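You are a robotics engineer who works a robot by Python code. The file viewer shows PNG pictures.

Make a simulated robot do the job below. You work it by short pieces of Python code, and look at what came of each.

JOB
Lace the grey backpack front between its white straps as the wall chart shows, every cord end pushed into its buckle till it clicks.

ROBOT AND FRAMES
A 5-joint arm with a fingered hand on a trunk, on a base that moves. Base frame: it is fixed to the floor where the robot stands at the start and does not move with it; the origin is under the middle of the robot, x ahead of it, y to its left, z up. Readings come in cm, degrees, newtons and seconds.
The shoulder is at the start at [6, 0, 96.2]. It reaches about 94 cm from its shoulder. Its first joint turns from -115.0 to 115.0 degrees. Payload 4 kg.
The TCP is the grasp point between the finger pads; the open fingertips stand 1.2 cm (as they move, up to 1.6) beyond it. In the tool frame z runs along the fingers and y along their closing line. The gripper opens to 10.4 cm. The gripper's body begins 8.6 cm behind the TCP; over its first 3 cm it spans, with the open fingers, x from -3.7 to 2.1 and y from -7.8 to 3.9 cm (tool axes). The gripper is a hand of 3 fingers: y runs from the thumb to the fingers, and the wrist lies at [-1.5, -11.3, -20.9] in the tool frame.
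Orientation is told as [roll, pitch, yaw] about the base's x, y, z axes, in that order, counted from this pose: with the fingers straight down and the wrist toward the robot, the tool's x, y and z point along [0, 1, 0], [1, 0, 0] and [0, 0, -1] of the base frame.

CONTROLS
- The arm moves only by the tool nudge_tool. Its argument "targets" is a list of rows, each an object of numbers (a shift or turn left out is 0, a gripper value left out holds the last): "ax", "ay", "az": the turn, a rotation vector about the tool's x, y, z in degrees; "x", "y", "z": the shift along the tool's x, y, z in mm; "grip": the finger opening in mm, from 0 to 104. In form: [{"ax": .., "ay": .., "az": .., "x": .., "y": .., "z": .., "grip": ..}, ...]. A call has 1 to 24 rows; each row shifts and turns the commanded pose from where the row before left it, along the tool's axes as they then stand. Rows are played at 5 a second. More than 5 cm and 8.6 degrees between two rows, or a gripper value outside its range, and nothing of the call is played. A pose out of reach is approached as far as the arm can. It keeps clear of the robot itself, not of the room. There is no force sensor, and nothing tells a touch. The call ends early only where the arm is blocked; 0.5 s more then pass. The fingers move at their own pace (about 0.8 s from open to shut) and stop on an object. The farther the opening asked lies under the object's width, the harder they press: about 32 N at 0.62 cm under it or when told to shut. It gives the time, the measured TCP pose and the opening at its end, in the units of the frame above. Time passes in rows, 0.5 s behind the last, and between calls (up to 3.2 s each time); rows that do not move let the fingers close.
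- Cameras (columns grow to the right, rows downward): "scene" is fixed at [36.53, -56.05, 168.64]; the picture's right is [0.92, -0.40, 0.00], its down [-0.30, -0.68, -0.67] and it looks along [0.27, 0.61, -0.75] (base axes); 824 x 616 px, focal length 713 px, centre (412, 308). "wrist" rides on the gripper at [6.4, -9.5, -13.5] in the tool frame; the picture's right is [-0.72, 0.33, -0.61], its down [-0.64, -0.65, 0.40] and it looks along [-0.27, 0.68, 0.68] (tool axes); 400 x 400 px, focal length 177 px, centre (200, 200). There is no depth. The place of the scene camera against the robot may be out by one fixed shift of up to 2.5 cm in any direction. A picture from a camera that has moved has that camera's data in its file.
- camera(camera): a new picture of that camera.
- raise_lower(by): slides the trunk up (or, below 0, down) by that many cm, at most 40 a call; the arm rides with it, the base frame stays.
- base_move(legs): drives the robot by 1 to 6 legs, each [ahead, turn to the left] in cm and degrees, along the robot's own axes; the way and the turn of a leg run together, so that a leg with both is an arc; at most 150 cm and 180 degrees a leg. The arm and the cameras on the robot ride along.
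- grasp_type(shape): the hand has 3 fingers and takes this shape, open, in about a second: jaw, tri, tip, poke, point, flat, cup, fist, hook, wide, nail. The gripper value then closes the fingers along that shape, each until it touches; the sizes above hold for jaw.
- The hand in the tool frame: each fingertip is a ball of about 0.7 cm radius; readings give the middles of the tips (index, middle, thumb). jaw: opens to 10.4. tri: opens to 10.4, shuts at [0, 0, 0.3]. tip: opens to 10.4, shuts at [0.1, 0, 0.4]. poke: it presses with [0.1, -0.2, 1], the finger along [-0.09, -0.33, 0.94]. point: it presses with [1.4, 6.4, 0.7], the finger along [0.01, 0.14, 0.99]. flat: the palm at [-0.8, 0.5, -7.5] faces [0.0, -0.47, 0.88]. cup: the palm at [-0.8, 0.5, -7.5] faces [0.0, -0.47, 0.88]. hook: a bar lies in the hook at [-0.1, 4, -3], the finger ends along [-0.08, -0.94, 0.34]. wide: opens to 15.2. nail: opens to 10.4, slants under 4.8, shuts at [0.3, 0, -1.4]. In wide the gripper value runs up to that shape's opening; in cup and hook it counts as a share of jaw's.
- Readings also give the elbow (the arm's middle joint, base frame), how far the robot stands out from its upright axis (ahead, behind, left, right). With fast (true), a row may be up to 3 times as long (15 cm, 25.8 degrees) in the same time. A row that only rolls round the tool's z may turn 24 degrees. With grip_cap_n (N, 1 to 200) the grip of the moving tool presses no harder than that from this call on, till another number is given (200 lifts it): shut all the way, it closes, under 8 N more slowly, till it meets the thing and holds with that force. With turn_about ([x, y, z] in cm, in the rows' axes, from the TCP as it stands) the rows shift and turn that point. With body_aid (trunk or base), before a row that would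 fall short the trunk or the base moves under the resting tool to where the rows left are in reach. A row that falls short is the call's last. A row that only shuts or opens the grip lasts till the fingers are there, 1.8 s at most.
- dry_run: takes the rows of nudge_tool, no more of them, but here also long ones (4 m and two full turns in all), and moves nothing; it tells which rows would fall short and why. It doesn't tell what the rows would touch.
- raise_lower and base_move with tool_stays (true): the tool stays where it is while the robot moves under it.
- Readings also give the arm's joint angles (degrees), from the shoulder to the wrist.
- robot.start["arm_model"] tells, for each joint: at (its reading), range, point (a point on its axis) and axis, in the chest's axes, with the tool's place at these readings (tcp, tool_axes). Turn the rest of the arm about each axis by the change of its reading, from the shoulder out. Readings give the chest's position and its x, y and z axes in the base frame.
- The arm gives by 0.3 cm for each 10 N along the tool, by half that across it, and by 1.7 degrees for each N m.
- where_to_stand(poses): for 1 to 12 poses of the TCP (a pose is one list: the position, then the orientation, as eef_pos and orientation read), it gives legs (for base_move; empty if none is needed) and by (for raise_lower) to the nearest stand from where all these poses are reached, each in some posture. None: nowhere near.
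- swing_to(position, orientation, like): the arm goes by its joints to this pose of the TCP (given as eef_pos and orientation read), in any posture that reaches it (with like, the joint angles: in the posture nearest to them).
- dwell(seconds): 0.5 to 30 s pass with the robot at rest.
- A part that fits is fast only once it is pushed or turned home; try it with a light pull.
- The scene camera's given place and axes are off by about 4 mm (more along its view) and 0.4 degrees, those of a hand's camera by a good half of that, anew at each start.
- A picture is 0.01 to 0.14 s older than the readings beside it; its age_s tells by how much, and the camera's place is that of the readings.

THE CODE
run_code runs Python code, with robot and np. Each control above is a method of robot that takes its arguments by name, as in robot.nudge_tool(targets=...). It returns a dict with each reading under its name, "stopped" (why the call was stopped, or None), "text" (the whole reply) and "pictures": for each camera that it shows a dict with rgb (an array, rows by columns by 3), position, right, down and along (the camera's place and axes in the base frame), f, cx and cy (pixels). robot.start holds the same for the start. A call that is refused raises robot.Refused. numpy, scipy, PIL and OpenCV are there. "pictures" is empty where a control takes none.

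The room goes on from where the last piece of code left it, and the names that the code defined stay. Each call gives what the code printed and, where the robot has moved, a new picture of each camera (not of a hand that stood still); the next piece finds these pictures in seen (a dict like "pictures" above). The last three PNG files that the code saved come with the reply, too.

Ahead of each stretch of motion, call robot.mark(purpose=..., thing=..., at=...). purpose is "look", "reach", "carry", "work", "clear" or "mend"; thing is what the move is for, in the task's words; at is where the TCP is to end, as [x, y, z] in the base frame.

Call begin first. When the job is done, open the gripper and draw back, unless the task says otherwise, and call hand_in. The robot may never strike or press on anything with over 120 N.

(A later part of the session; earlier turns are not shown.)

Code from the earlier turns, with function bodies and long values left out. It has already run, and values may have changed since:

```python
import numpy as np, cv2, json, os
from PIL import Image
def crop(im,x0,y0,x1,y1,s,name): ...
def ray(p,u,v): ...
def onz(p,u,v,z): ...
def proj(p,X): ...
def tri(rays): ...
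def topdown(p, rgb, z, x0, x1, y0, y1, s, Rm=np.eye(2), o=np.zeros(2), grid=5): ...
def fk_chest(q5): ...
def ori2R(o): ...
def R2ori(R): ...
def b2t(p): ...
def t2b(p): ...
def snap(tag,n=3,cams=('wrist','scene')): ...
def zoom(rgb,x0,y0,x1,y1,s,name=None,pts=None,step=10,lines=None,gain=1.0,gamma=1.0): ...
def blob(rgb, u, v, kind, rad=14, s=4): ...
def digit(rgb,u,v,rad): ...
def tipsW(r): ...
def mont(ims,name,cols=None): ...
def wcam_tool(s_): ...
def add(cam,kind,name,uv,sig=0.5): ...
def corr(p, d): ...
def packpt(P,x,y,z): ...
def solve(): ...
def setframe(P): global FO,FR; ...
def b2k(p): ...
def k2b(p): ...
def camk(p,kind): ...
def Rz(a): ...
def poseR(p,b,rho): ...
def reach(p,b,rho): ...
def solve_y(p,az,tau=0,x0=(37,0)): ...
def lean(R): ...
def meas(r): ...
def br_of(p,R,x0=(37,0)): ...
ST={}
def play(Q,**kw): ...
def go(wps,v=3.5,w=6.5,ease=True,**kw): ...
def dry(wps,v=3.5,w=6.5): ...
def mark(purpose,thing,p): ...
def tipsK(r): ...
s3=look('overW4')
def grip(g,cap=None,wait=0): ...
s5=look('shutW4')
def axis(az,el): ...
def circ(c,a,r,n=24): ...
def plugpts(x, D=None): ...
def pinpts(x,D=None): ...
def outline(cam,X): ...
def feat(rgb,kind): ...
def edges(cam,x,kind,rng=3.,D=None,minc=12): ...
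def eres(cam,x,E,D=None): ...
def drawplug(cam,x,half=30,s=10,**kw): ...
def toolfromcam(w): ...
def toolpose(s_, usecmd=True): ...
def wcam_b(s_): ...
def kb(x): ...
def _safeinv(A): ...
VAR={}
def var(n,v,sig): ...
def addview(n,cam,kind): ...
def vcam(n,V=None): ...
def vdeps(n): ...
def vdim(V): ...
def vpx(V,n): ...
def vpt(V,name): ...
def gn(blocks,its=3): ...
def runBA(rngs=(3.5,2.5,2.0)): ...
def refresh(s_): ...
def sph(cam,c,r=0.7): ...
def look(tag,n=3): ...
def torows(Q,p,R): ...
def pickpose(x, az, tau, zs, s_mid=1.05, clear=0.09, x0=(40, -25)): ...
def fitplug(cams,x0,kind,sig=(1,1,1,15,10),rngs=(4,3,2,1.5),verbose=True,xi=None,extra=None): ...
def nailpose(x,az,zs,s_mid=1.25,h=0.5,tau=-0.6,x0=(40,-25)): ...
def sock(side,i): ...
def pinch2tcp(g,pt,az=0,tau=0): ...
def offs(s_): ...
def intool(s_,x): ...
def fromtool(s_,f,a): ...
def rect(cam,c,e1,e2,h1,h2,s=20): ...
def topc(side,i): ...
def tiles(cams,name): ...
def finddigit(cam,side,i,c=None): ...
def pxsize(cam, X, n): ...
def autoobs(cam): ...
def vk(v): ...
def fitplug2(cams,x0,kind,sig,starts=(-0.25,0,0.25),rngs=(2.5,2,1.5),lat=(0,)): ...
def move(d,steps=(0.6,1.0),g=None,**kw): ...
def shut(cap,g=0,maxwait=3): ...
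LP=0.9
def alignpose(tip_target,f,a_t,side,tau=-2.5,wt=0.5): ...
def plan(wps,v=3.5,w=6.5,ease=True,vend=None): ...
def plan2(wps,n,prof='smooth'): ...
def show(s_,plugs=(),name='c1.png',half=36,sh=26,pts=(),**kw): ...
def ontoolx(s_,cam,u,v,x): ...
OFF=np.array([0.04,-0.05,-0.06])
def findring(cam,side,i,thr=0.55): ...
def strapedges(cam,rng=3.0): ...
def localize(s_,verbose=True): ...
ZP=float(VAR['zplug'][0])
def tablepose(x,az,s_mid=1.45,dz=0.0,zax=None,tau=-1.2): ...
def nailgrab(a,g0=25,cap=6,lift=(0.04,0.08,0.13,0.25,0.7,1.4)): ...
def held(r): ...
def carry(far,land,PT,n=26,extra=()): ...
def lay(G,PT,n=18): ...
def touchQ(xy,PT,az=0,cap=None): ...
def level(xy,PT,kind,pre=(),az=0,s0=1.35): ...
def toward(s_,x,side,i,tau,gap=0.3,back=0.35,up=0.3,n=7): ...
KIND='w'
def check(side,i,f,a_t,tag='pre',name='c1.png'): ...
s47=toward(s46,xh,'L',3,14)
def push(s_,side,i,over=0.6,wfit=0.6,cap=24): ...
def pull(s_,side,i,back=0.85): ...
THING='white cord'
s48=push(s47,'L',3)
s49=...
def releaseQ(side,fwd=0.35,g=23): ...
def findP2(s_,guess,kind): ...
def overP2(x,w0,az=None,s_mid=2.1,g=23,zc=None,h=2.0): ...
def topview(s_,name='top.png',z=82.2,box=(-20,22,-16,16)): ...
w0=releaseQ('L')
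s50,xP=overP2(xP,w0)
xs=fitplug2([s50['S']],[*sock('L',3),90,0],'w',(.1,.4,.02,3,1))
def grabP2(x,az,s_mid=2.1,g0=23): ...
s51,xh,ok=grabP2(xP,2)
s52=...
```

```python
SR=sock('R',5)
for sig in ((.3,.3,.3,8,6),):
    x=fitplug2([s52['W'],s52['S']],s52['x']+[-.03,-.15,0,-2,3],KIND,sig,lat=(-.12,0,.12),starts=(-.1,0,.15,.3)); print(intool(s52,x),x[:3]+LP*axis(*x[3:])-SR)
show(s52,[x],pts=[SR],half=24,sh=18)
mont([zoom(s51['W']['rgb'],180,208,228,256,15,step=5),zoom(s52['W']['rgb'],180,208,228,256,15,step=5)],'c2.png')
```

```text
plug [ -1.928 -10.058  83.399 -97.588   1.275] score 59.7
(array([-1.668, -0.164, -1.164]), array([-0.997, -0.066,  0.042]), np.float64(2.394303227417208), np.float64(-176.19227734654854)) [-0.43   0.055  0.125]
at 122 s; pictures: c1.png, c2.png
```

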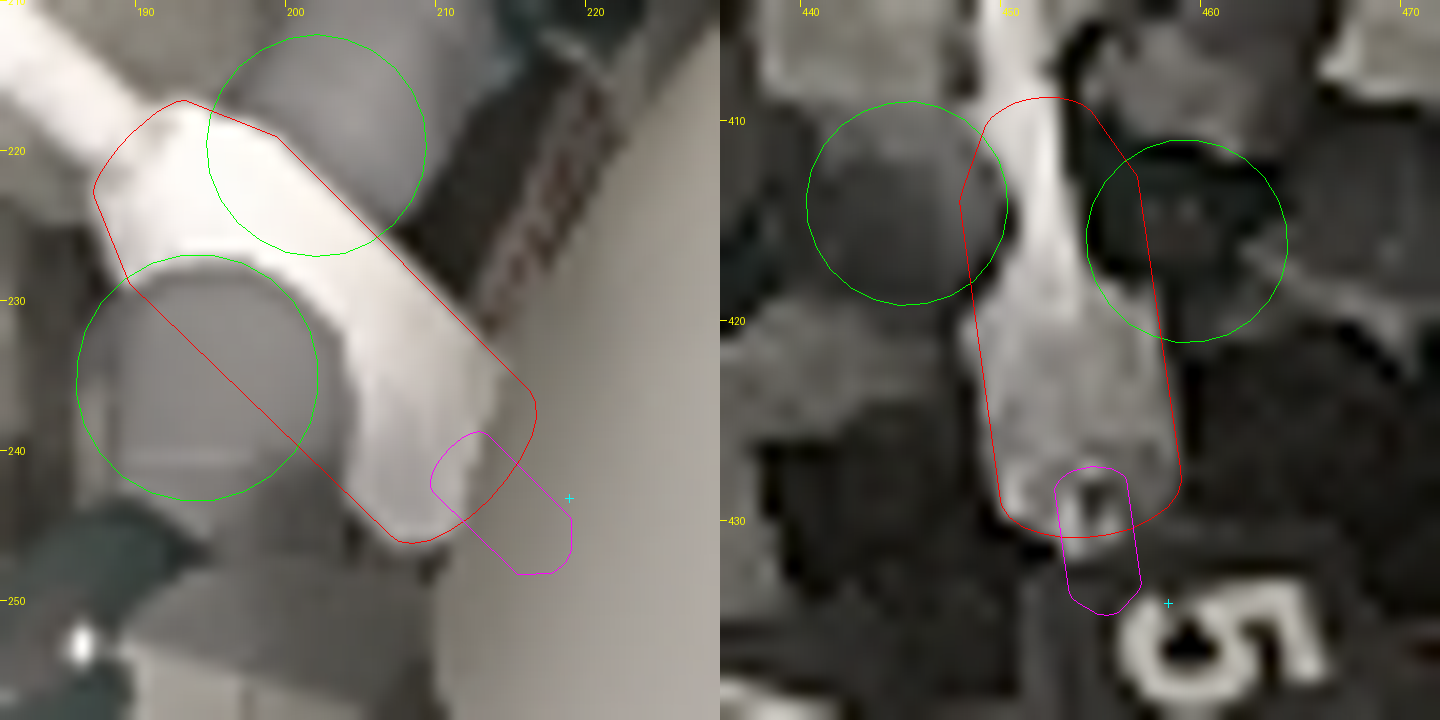

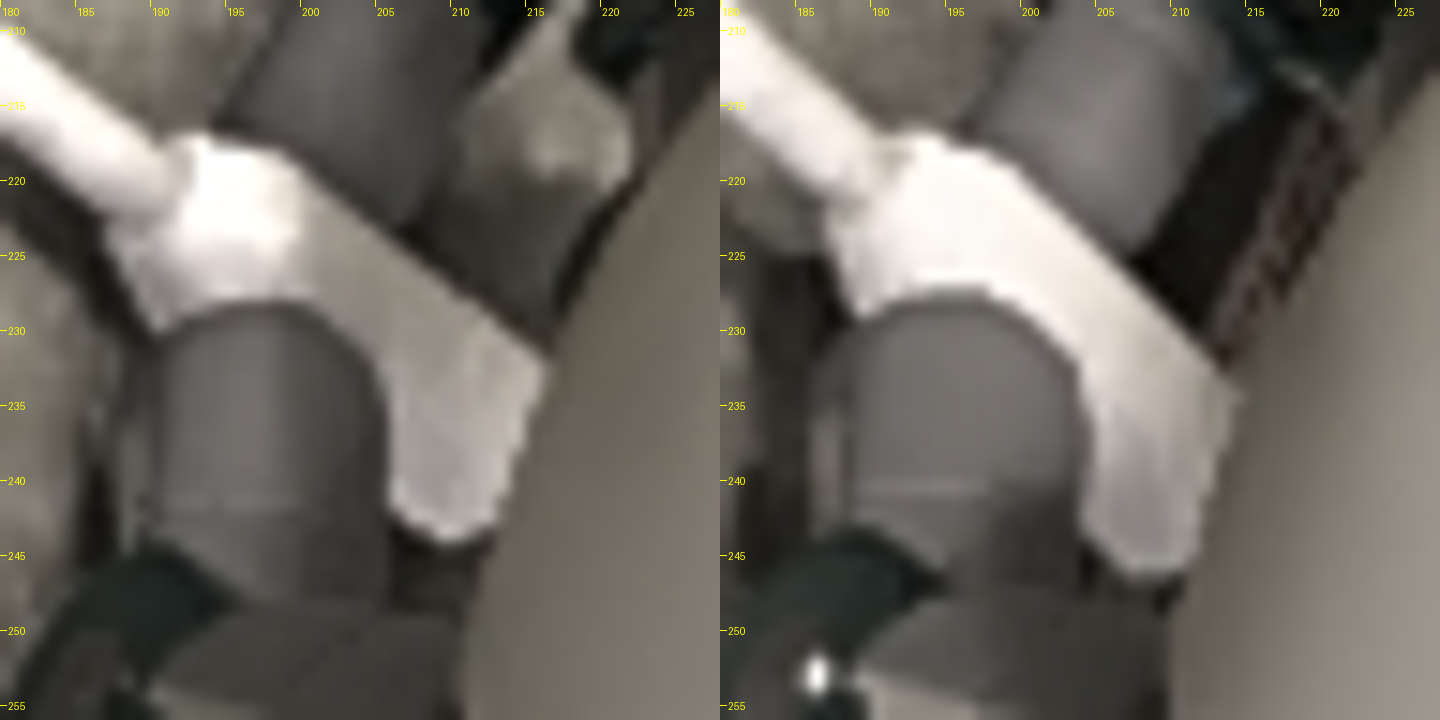

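```python
import inspect
s_=look('re',4); localize(s_)
x2=fitplug2([s_['W'],s_['S']],x,KIND,(.3,.3,.3,8,6),lat=(-.15,0,.15)); print(intool(s_,x2))
show(s_,[x2],pts=[sock('R',5)]); topview(s_)
Image.fromarray(s_['W']['rgb']).resize((800,800),Image.BICUBIC).save('w.png')
```

```text
loc 5 33 shift [ 0.023 -0.073 -0.039] true-cmd [ 0.074 -0.147 -0.068] res 0.11 edge -0.03
plug [ -1.938 -10.054  83.434 -98.248   3.227] score 61.4
(array([-1.667, -0.182, -1.196]), array([-0.996, -0.085,  0.011]), np.float64(0.6373270179334077), np.float64(-175.11273944202807))
at 122 s; pictures: c1.png, top.png, w.png
```

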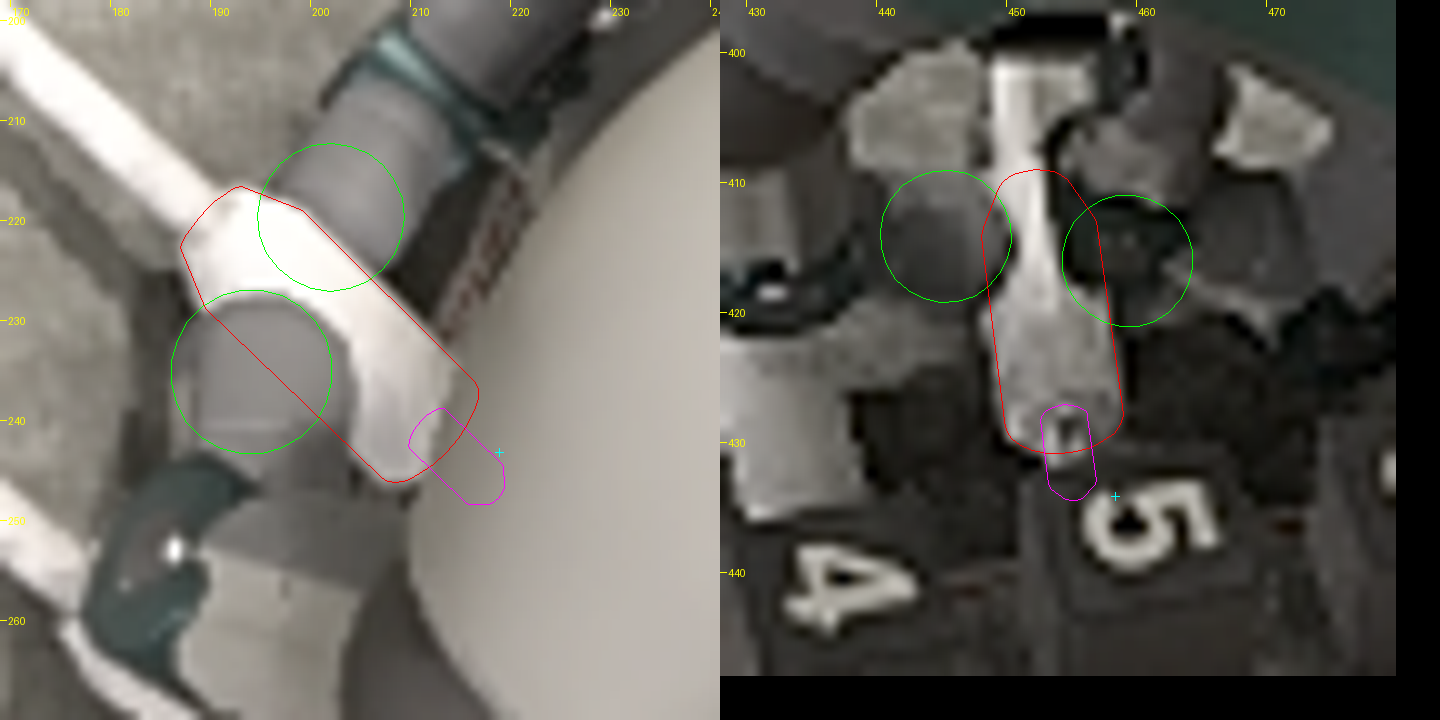

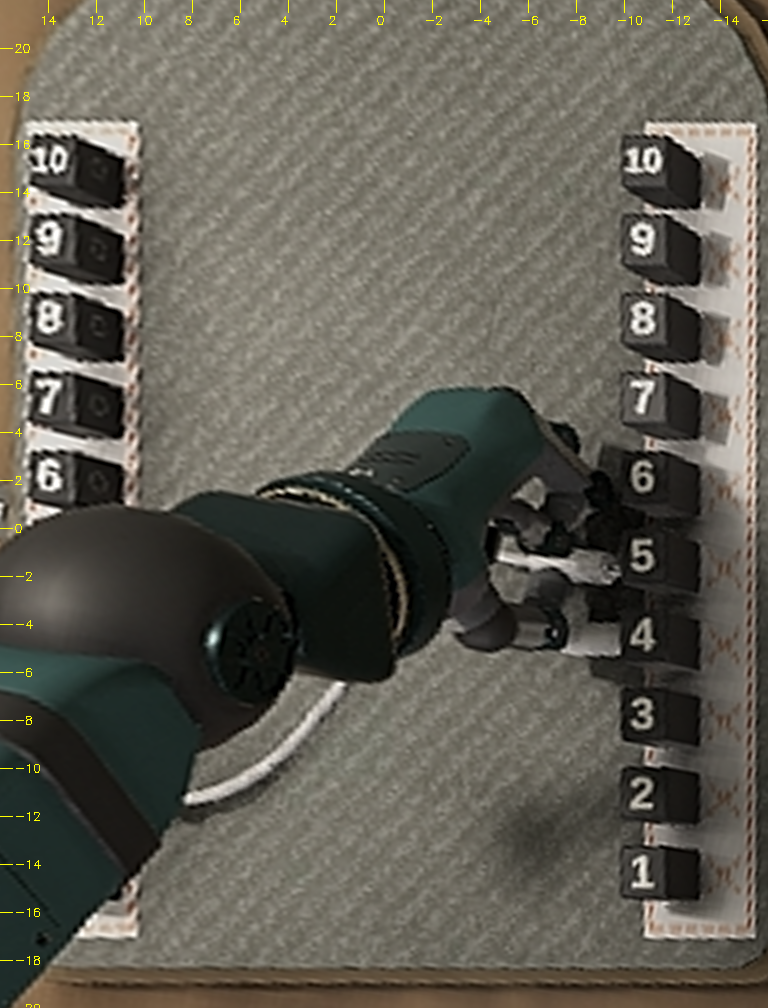

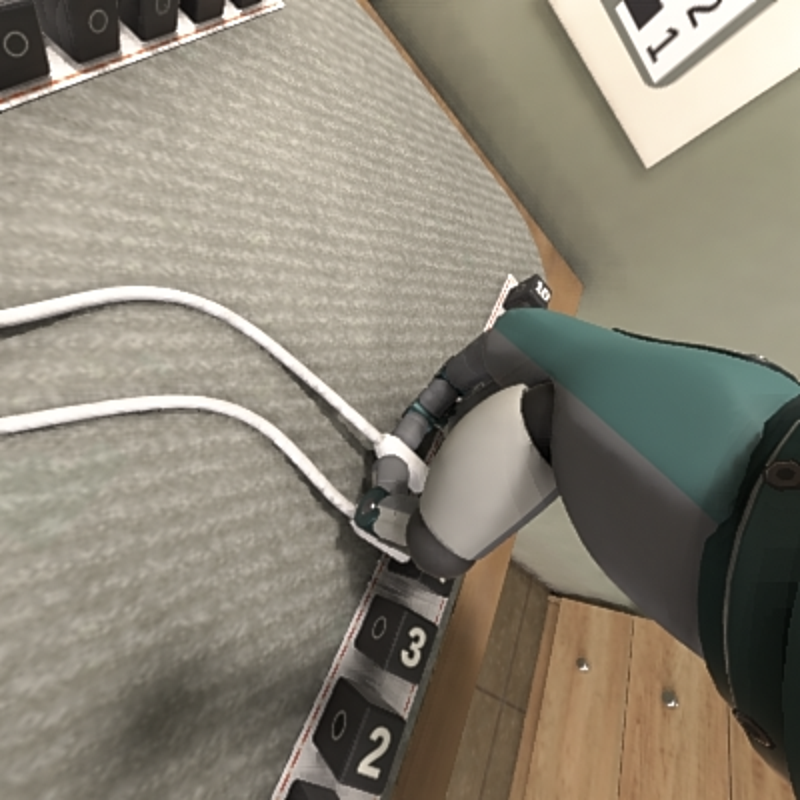

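```python
def check(side,i,f,a_t,tag='pre',name='c1.png',sig=(.25,.25,.2,7,5)):
    Sx=sock(side,i); s_=look(tag+side+str(i),4); localize(s_)
    xp=fromtool(s_,f,a_t)
    best=None
    x=fitplug2([s_['W'],s_['S']],xp,KIND,sig,lat=(-.3,-.15,0,.15,.3),starts=(-.2,0,.2)); print(intool(s_,x))
    e1=x[:3]+LP*axis(*x[3:])-Sx; e2=xp[:3]+LP*axis(*xp[3:])-Sx
    print('tip-socket fit',e1,'rigid',e2); show(s_,[x],pts=[Sx],name=name); s_['e']=(e1,e2); s_['x']=x
    return s_
xm=(x+x2)/2; f,a_t,_,_=intool(s_,xm); print(f,a_t)
SR=sock('R',5)
OFF0=OFF.copy()
a=np.array(alignpose(SR+[0,0.3,0],f,a_t,'R',tau=14,wt=1.0)); print(a, ST['p'],ST['b'],ST['rho'])
q0=np.r_[ST['p'],ST['b'],ST['rho']]
mark('carry','white cord end, right buckle 5',a)
w1=q0+(a-q0)*0.3; w1[1]=q0[1]+0.25
r=play(plan2([np.r_[w1,0],np.r_[a,0]],3,'cos'))
s53=check('R',5,f,a_t)
```

```text
[-1.668 -0.173 -1.18 ] [-0.997 -0.076  0.026]
align: az -91.8 el 4.4 lean -4.8 tau 14.7
[ -1.84   -8.203  81.964  22.706 -12.503] [-2.011 -8.297 82.217] 23.8997421098311 -6.291681099308972
t 123.0 cmd [-1.84  -8.203 81.964] err [ 0.011 -0.001 -0.094] rot err [ 0.086 -0.007  0.13 ] gap 0.64 [[0.26, 0.88, -1.38], [-0.8, -0.21, -5.87], [0.44, -1.18, -1.55]]
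loc 4 31 shift [-0.004 -0.093  0.047] true-cmd [ 0.039 -0.108 -0.004] res 0.05 edge 0.03
plug [ -1.597  -9.873  83.287 -92.703   6.376] score 57.3
(array([-1.68 , -0.17 , -1.181]), array([-0.995, -0.095, -0.001]), np.float64(-0.03207877770186616), np.float64(-174.52806211987556))
tip-socket fit [-0.023  0.238  0.093] rigid [-0.015  0.246  0.064]
at 123 s; pictures: scene, wrist, c1.png
```

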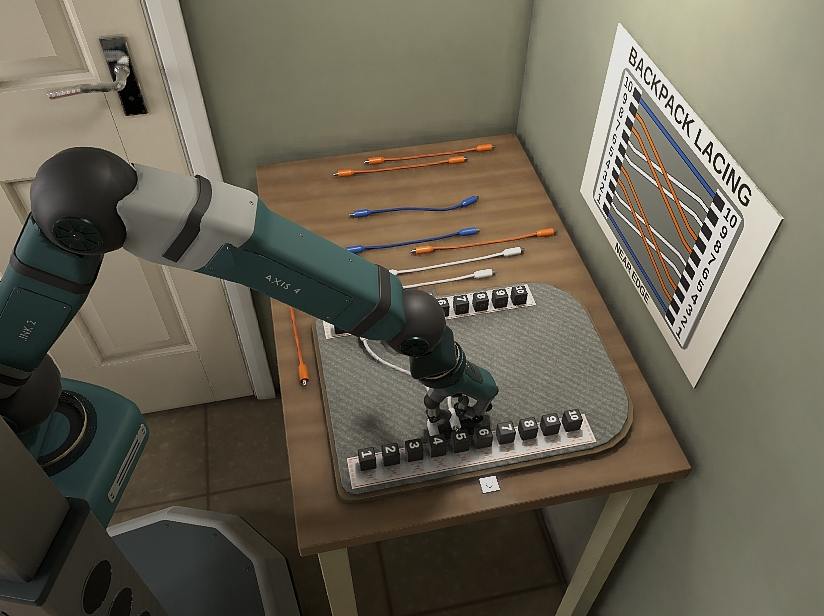

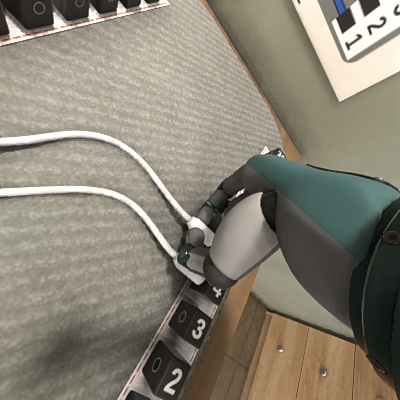

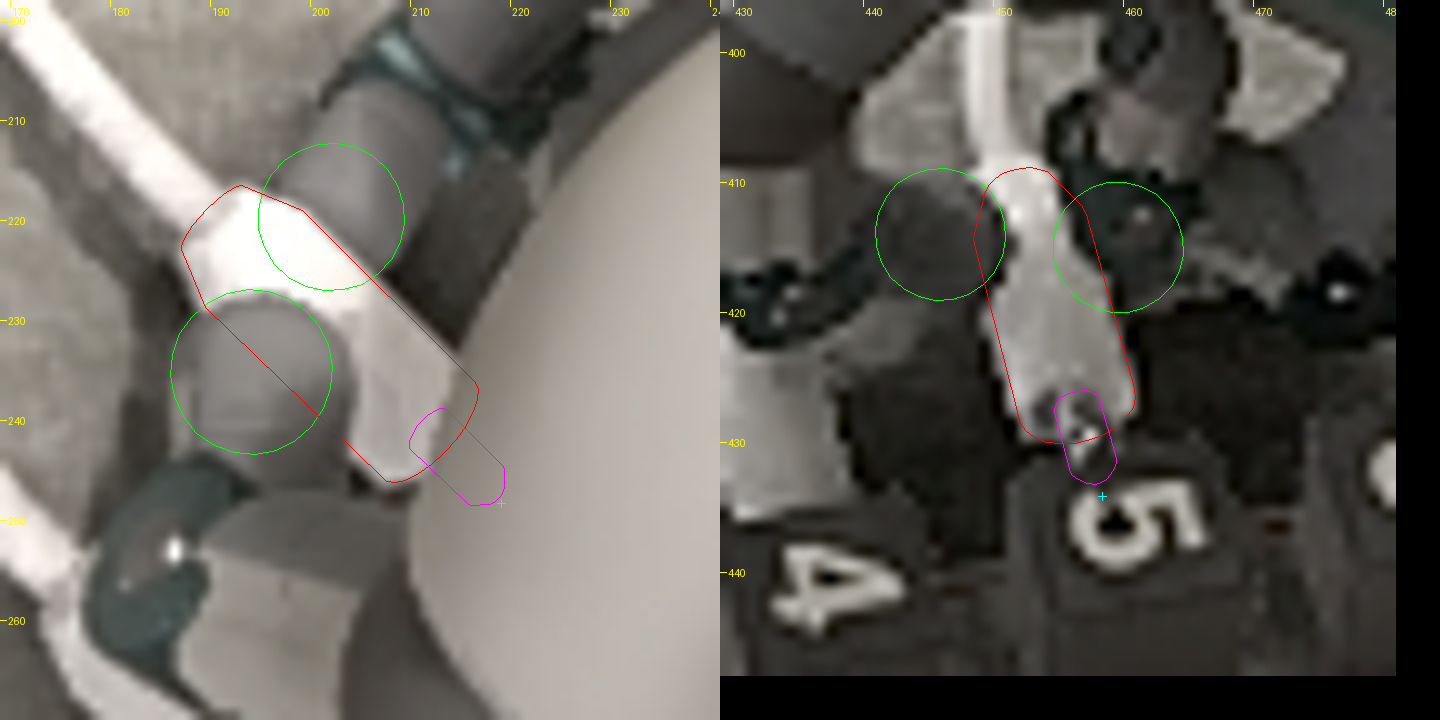

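```python
s54=push(s53,'R',5)
```

```text
t 124.7 cmd [-1.821 -9.941 81.883] err [0.119 0.417 0.037] rot err [ 0.088 -0.538 -0.843] gap 0.65 [[0.26, 0.88, -1.38], [-0.92, -0.24, -5.87], [0.55, -1.27, -1.59]]
loc 6 17 shift [-0.03  -0.022 -0.08 ] true-cmd [ 0.005  0.274 -0.073] res 0.17 edge 0.0
plug [ -1.571 -10.902  83.26  -89.539   4.679] score 53.7
PUSH proud 0.1 force 25.4 face-socket [ 0.045  0.103 -0.034]
at 125 s; pictures: scene, wrist, c2.png
```

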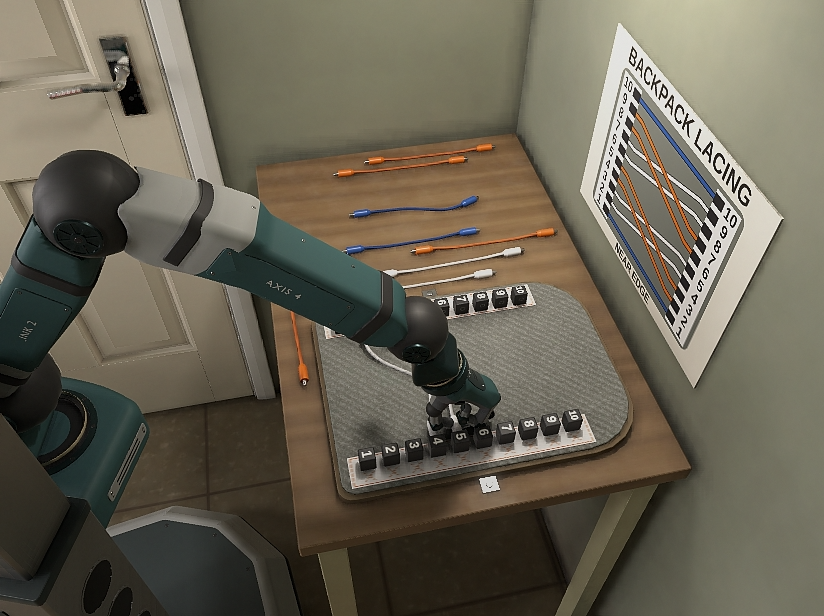

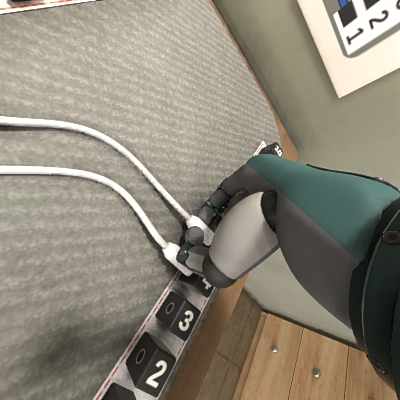

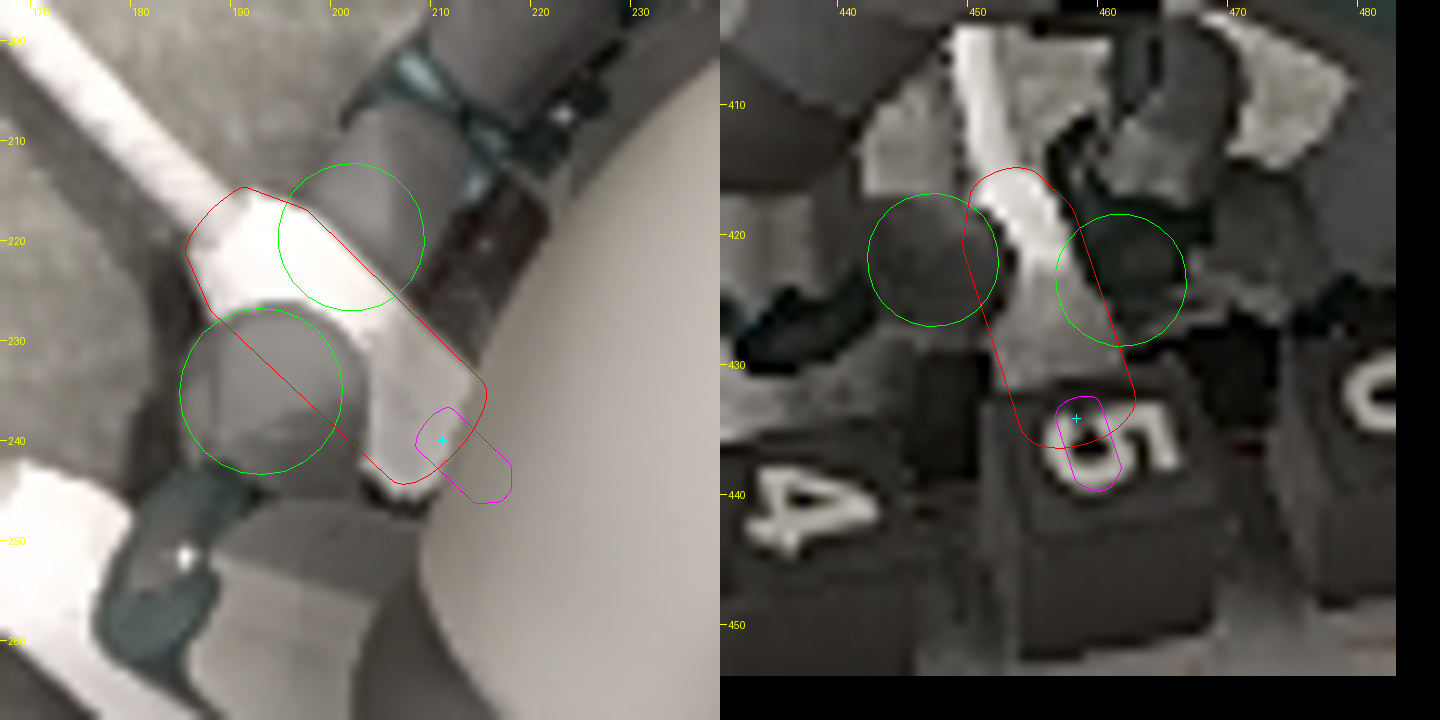

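```python
s55=pull(s54,'R',5,back=0.75)
```

```text
t 125.8 cmd [-1.821 -9.191 81.883] err [ 0.049 -0.235  0.037] rot err [ 0.06  -0.116 -0.159] gap 0.57 [[0.43, 0.93, -1.34], [-0.92, -0.24, -5.87], [0.42, -1.2, -1.46]]
loc 5 21 shift [-0.068 -0.124 -0.045] true-cmd [-0.027 -0.31   0.039] res 0.11 edge 0.0
plug [ -1.611 -10.911  83.356 -89.004   3.665] score 54.6
PULL proud 0.09 force 13.5
at 126 s; pictures: scene, wrist, c1.png
```

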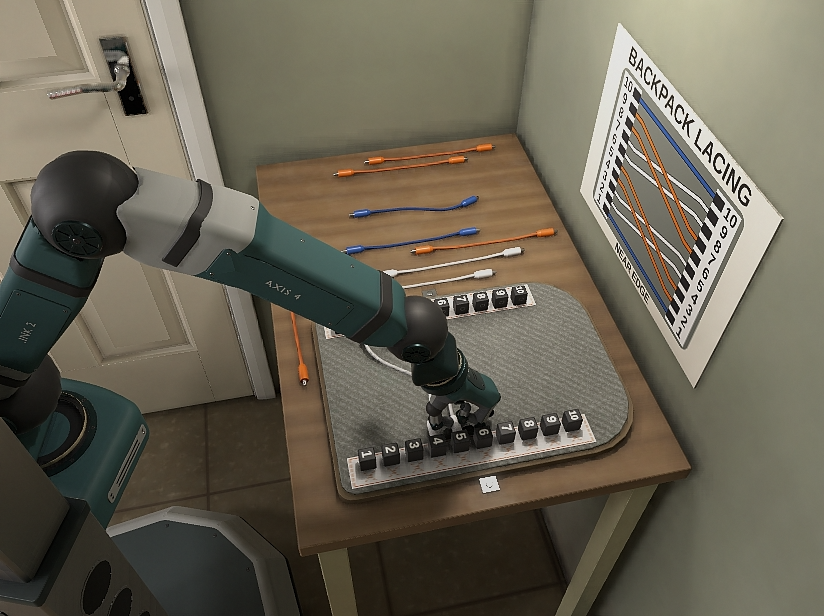

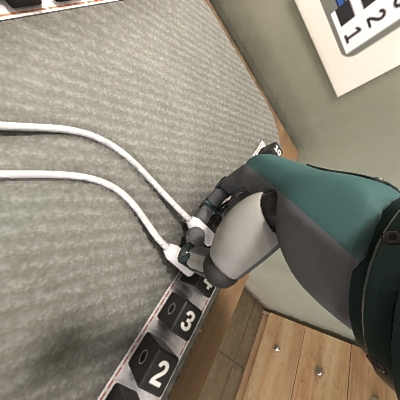

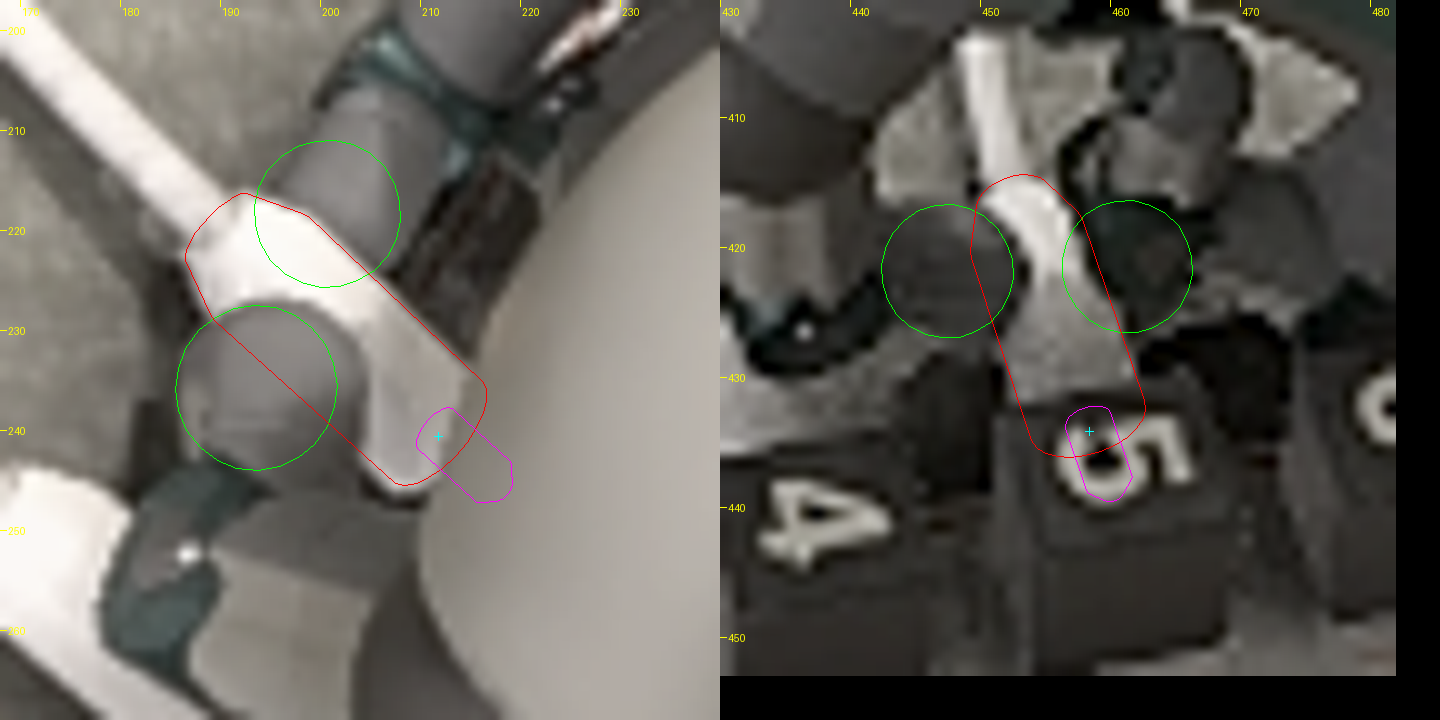

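```python
print([k for k in VAR if k.startswith('pl')])
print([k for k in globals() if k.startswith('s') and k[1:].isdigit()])
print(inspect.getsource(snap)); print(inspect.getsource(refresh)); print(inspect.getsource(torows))
SV=s55['S']
Image.fromarray(topdown(SV,SV['rgb'],80.76,-28,30,-2,60,16,grid=4)).save('top.png')
```

```text
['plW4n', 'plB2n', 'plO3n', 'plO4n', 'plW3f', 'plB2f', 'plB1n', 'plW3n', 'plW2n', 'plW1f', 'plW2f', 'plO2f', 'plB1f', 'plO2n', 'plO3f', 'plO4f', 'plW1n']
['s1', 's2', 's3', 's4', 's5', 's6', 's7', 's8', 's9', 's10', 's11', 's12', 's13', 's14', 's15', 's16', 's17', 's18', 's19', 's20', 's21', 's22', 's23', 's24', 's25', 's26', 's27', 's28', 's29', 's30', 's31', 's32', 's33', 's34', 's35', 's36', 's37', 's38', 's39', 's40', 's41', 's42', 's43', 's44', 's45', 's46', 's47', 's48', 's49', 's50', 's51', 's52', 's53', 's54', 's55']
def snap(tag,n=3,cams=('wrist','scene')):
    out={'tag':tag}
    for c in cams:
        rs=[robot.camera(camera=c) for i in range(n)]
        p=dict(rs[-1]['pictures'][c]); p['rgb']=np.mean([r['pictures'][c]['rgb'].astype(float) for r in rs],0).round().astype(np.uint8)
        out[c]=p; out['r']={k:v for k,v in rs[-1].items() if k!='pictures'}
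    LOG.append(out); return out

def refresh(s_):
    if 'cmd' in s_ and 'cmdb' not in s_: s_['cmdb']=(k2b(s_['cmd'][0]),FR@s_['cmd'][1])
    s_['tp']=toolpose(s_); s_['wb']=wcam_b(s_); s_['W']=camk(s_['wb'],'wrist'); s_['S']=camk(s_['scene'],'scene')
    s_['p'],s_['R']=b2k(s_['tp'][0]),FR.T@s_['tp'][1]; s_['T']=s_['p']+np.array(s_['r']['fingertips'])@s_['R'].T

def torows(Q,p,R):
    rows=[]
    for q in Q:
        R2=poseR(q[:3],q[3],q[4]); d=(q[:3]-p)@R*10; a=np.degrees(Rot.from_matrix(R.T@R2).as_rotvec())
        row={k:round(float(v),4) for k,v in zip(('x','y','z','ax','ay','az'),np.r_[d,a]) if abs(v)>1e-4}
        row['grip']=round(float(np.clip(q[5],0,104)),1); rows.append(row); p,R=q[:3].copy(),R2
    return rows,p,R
at 126 s; pictures: top.png
```

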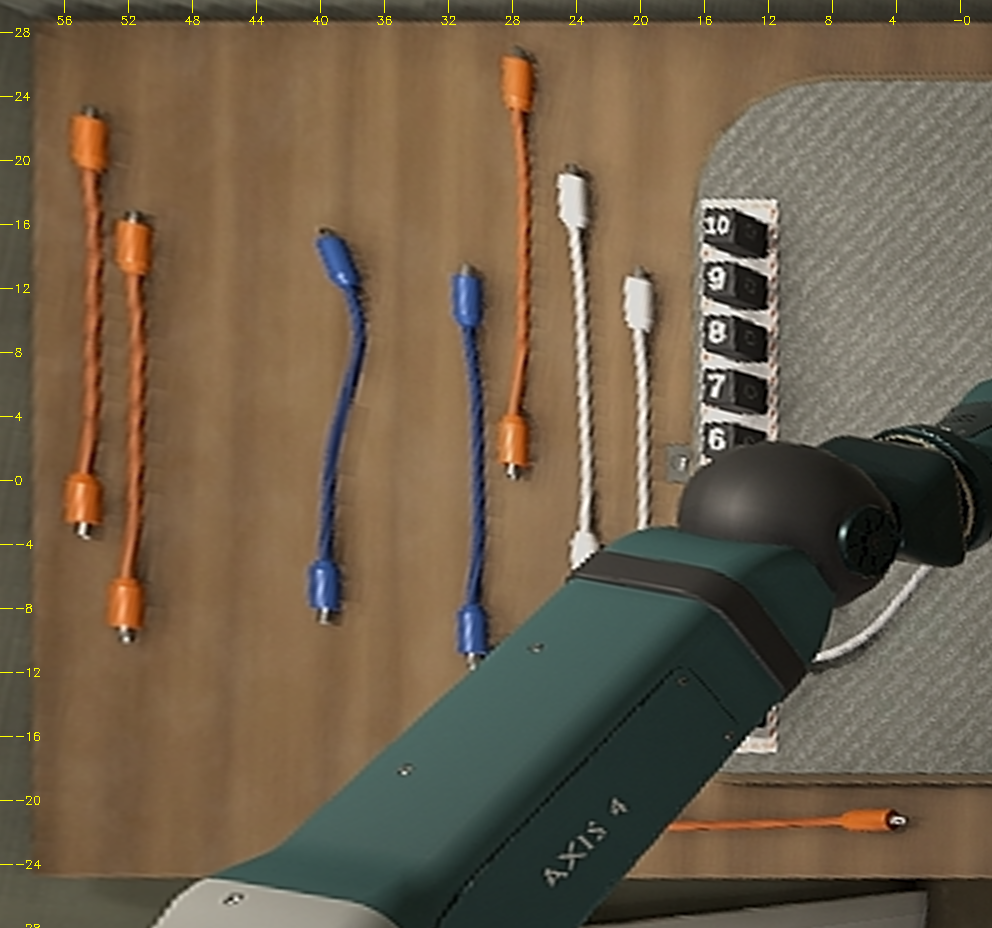

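```python
ims=[]
for k in (1,2,3,5):
    s_=globals()['s%d'%k]; refresh(s_); SV=s_['S']
    ims.append(Image.fromarray(topdown(SV,SV['rgb'],80.76,-27,-15,20,36,24,grid=2)))
mont(ims,'m.png')
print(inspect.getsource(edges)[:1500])
```

```text
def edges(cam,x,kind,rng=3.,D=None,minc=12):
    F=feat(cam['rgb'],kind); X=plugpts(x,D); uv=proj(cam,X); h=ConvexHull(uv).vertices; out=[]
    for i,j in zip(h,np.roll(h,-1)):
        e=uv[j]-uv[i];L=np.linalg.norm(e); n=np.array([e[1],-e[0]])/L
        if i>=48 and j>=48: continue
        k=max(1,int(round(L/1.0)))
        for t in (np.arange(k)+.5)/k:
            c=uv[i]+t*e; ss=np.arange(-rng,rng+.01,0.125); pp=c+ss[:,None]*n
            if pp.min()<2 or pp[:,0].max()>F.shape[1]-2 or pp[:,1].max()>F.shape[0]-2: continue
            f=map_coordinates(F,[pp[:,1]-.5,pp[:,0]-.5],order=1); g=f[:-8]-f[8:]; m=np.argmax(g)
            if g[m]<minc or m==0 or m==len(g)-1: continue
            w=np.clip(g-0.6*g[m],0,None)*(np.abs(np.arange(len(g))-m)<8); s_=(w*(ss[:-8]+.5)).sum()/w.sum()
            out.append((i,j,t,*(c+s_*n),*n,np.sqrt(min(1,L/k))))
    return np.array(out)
at 126 s; pictures: m.png
```

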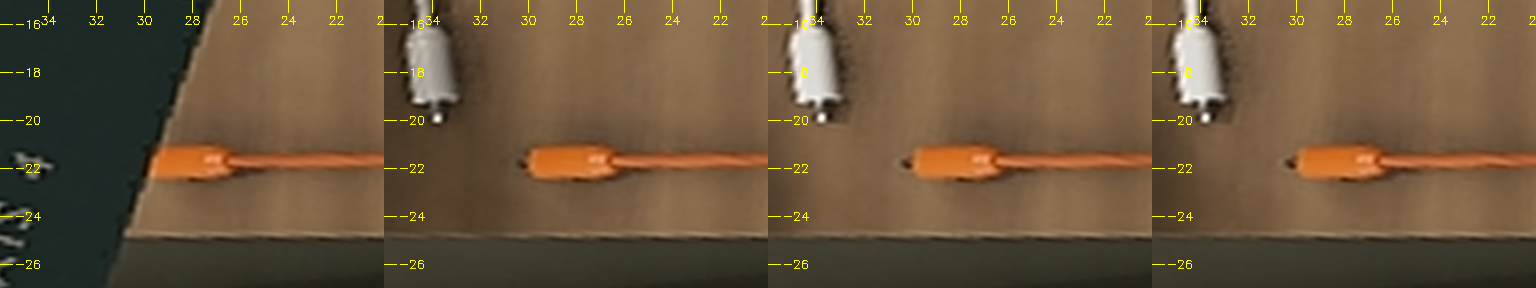

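```python
refresh(s3); refresh(s5)
xO1=fitplug2([s3['S'],s5['S']],[-21.8,29.4,ZP,90,0],'o',(.5,.5,0.02,8,0.5),lat=(-.2,0,.2),starts=(-.5,-.25,0,.25,.5))
show(s5,[xO1],name='c2.png')
for az in (10,15,20): a=tablepose(xO1,az)
aO=tablepose(xO1,15)
print(ST['b'],ST['rho'])
```

```text
plug [-21.772  29.174  80.763  91.266  -0.048] score 43.7
pose [-21.755  28.091  79.266] b,rho 43.4 33.3 lean 22.2 reach 29.9 misalign -8.7
pose [-21.752  27.979  79.246] b,rho 41.5 26.9 lean 17.5 reach 30.8 misalign -13.7
pose [-21.733  27.88   79.236] b,rho 40.1 20.8 lean 13.2 reach 31.5 misalign -18.7
pose [-21.752  27.979  79.246] b,rho 41.5 26.9 lean 17.5 reach 30.8 misalign -13.7
22.790630612755 -13.652143675898325
at 126 s; pictures: c2.png
```

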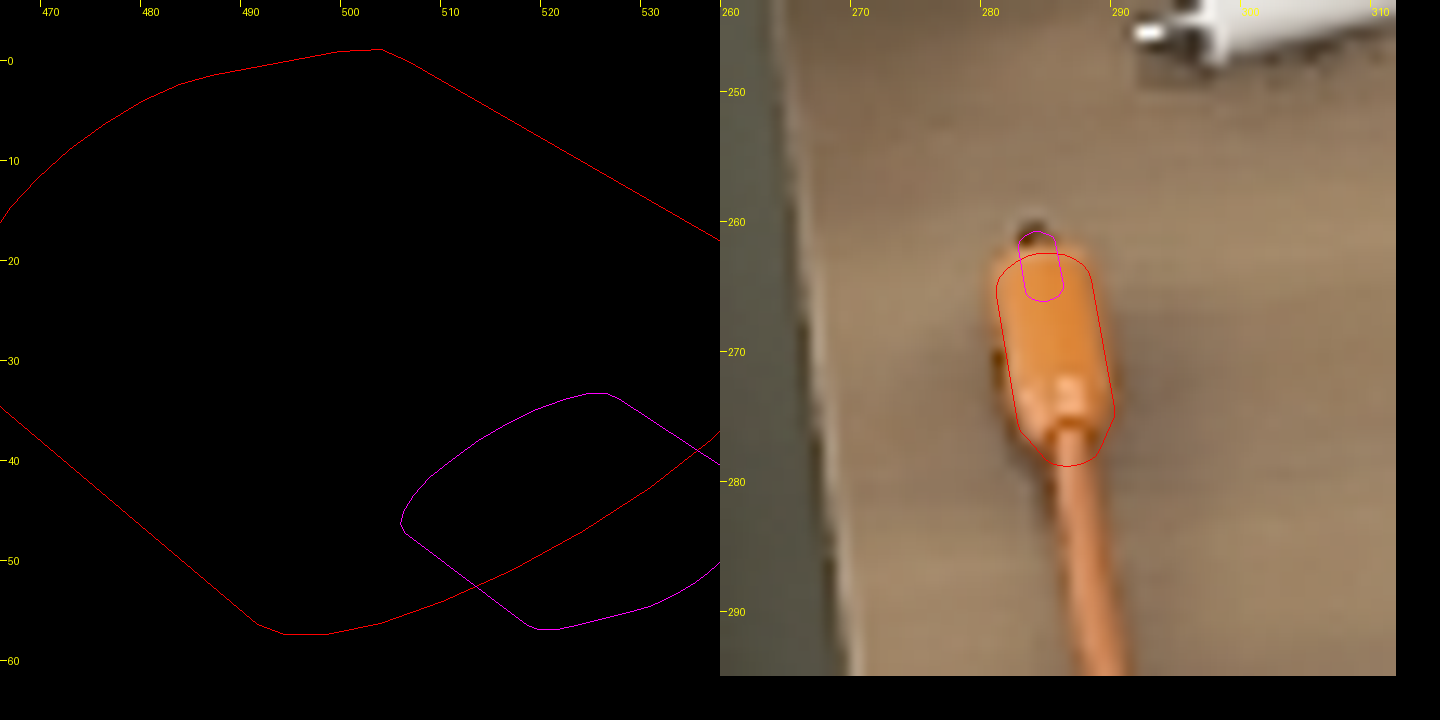

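```python
def dry(Q,step=1):
    Q=np.array(Q); Qs=Q[::step] if step>1 else Q
    if len(Qs)>23: Qs=Q[np.linspace(0,len(Q)-1,23).round().astype(int)]
    rows,_,_=torows(Qs,ST['p'],ST['R']); r=robot.dry_run(targets=rows); print(r['text'][:600])
print(robot.start['arm_model'])
p=ST['p'].copy(); b,rho=ST['b'],ST['rho']
def overP1Q(a,w0,g=25,zc=88.5,h=2.2,v=4.2):
    p=np.array(w0[-1][:3]); b,rho=w0[-1][3:5]; a=np.array(a)
    mix=lambda k:[*(p[:2]+(a[:2]-p[:2])*k)]
    ang=lambda k:[b+(a[3]-b)*k,rho+(a[4]-rho)*k]
    return plan(list(w0)+[[*mix(0.15),zc-1.2,*ang(0.15),g],[*mix(0.45),zc,*ang(0.5),g],[*mix(0.8),zc-1.8,*ang(0.88),g],[*mix(0.975),a[2]+h+1.8,*ang(1),g],[a[0],a[1],a[2]+h,a[3],a[4],g]],v=v)
w0=[[p[0],p[1]+0.1,p[2]+2.0,b,rho,25]]
Q=overP1Q(aO,w0); print(np.round(Q,1)); dry(np.r_[Q,[np.r_[aO,25]]])
```

```text
{'at': [34.28, 22.95, 0.0, 88.86, 0.0, 31.19, 0.08], 'range': [[-112.0, 112.0], [-18.0, 155.0], [0.0, 0.0], [2.0, 147.0], [0.0, 0.0], [-115.0, 115.0], [-172.0, 172.0]], 'point': [[6.0, 0.0, -9.99], [6.0, 0.0, 0.01], [9.28, -2.24, 9.38], [19.77, -9.39, 29.8], [29.63, -16.11, 29.05], [48.13, -28.72, 20.09], [51.61, -31.09, 14.5]], 'axis': [[0.0, 0.0, -1.0], [0.5633, 0.8263, 0.0], [0.0, 0.0, 0.0], [0.5633, 0.8263, 0.0], [0.0, 0.0, 0.0], [0.5633, 0.8263, 0.0], [0.4972, -0.339, -0.7986]], 'slides': [False, False, False, False, False, False, False], 'tcp': [58.36, -33.86, -0.83], 'tool_axes': [[0.5643, 0.8256, 0.0009], [0.8256, -0.5643, 0.0], [0.0005, 0.0007, -1.0]]}
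[[ -1.8  -9.   84.1  22.8 -13.6  25. ]
 [ -3.3  -6.2  86.4  24.2 -10.6  25. ]
 [ -5.2  -2.8  87.4  26.   -6.7  25. ]
 [ -7.1   0.7  88.   28.   -2.2  25. ]
 [ -9.    4.3  88.4  30.2   2.4  25. ]
 [-10.9   7.8  88.5  32.3   7.   25. ]
 [-12.8  11.4  88.3  34.4  11.5  25. ]
 [-14.7  14.9  87.8  36.4  16.   25. ]
 [-16.6  18.5  87.2  38.3  20.   25. ]
 [-18.5  21.9  86.3  39.8  23.3  25. ]
 [-20.3  25.2  84.7  41.1  26.1  25. ]
 [-21.4  27.4  82.7  41.5  26.9  25. ]
 [-21.8  28.   81.4  41.5  26.9  25. ]]
every row is in reach
fingertips at the last pose, as now bent (base frame): [[52.8, 31.9, 80.6], [51.8, 29.2, 84.6], [50.7, 31.7, 80.8]]
at 126 s; pictures: scene, wrist
```

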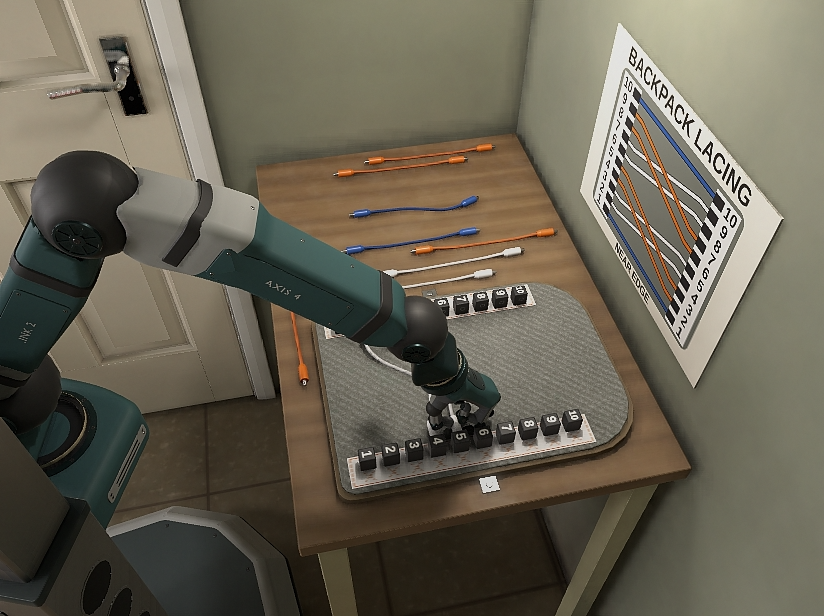

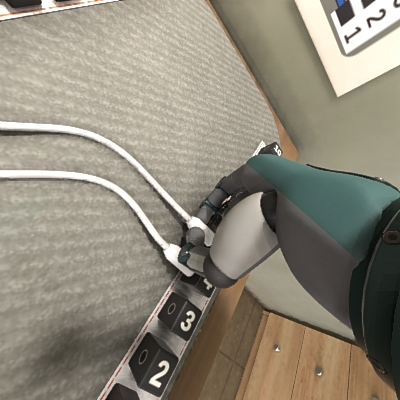

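```python
w0=releaseQ('R',fwd=0.25,g=25)
KIND='o'; THING='orange cord'
mark('reach',THING+' end',aO)
r=play(overP1Q(aO,w0))
s56=look('overO1',3); localize(s56)
xO1=fitplug2([s56['W'],s56['S']],xO1,'o',(.4,.4,0.03,6,0.5)); show(s56,[xO1],half=45); topview(s56)
```

```text
t 127.5 cmd [-1.821 -9.441 81.883] err [0.11  0.119 0.177] rot err [-0.036 -0.005 -0.109] gap 3.11 [[0.21, 1.93, -1.37], [-0.98, -0.42, -4.24], [0.15, -2.44, -1.58]]
t 130.6 cmd [-21.752  27.979  81.446] err [ 0.04   0.005 -0.086] rot err [-0.111 -0.078  0.019] gap 2.54 [[0.21, 1.93, -1.37], [-0.86, -0.4, -4.64], [0.2, -2.02, -1.5]]
loc 0 0 shift [ 0. -0.  0.] true-cmd [ 0.024 -0.029 -0.058] res None edge None
plug [-21.849  29.432  80.769  89.721  -0.133] score 39.4
at 131 s; pictures: scene, wrist, c1.png, top.png
```

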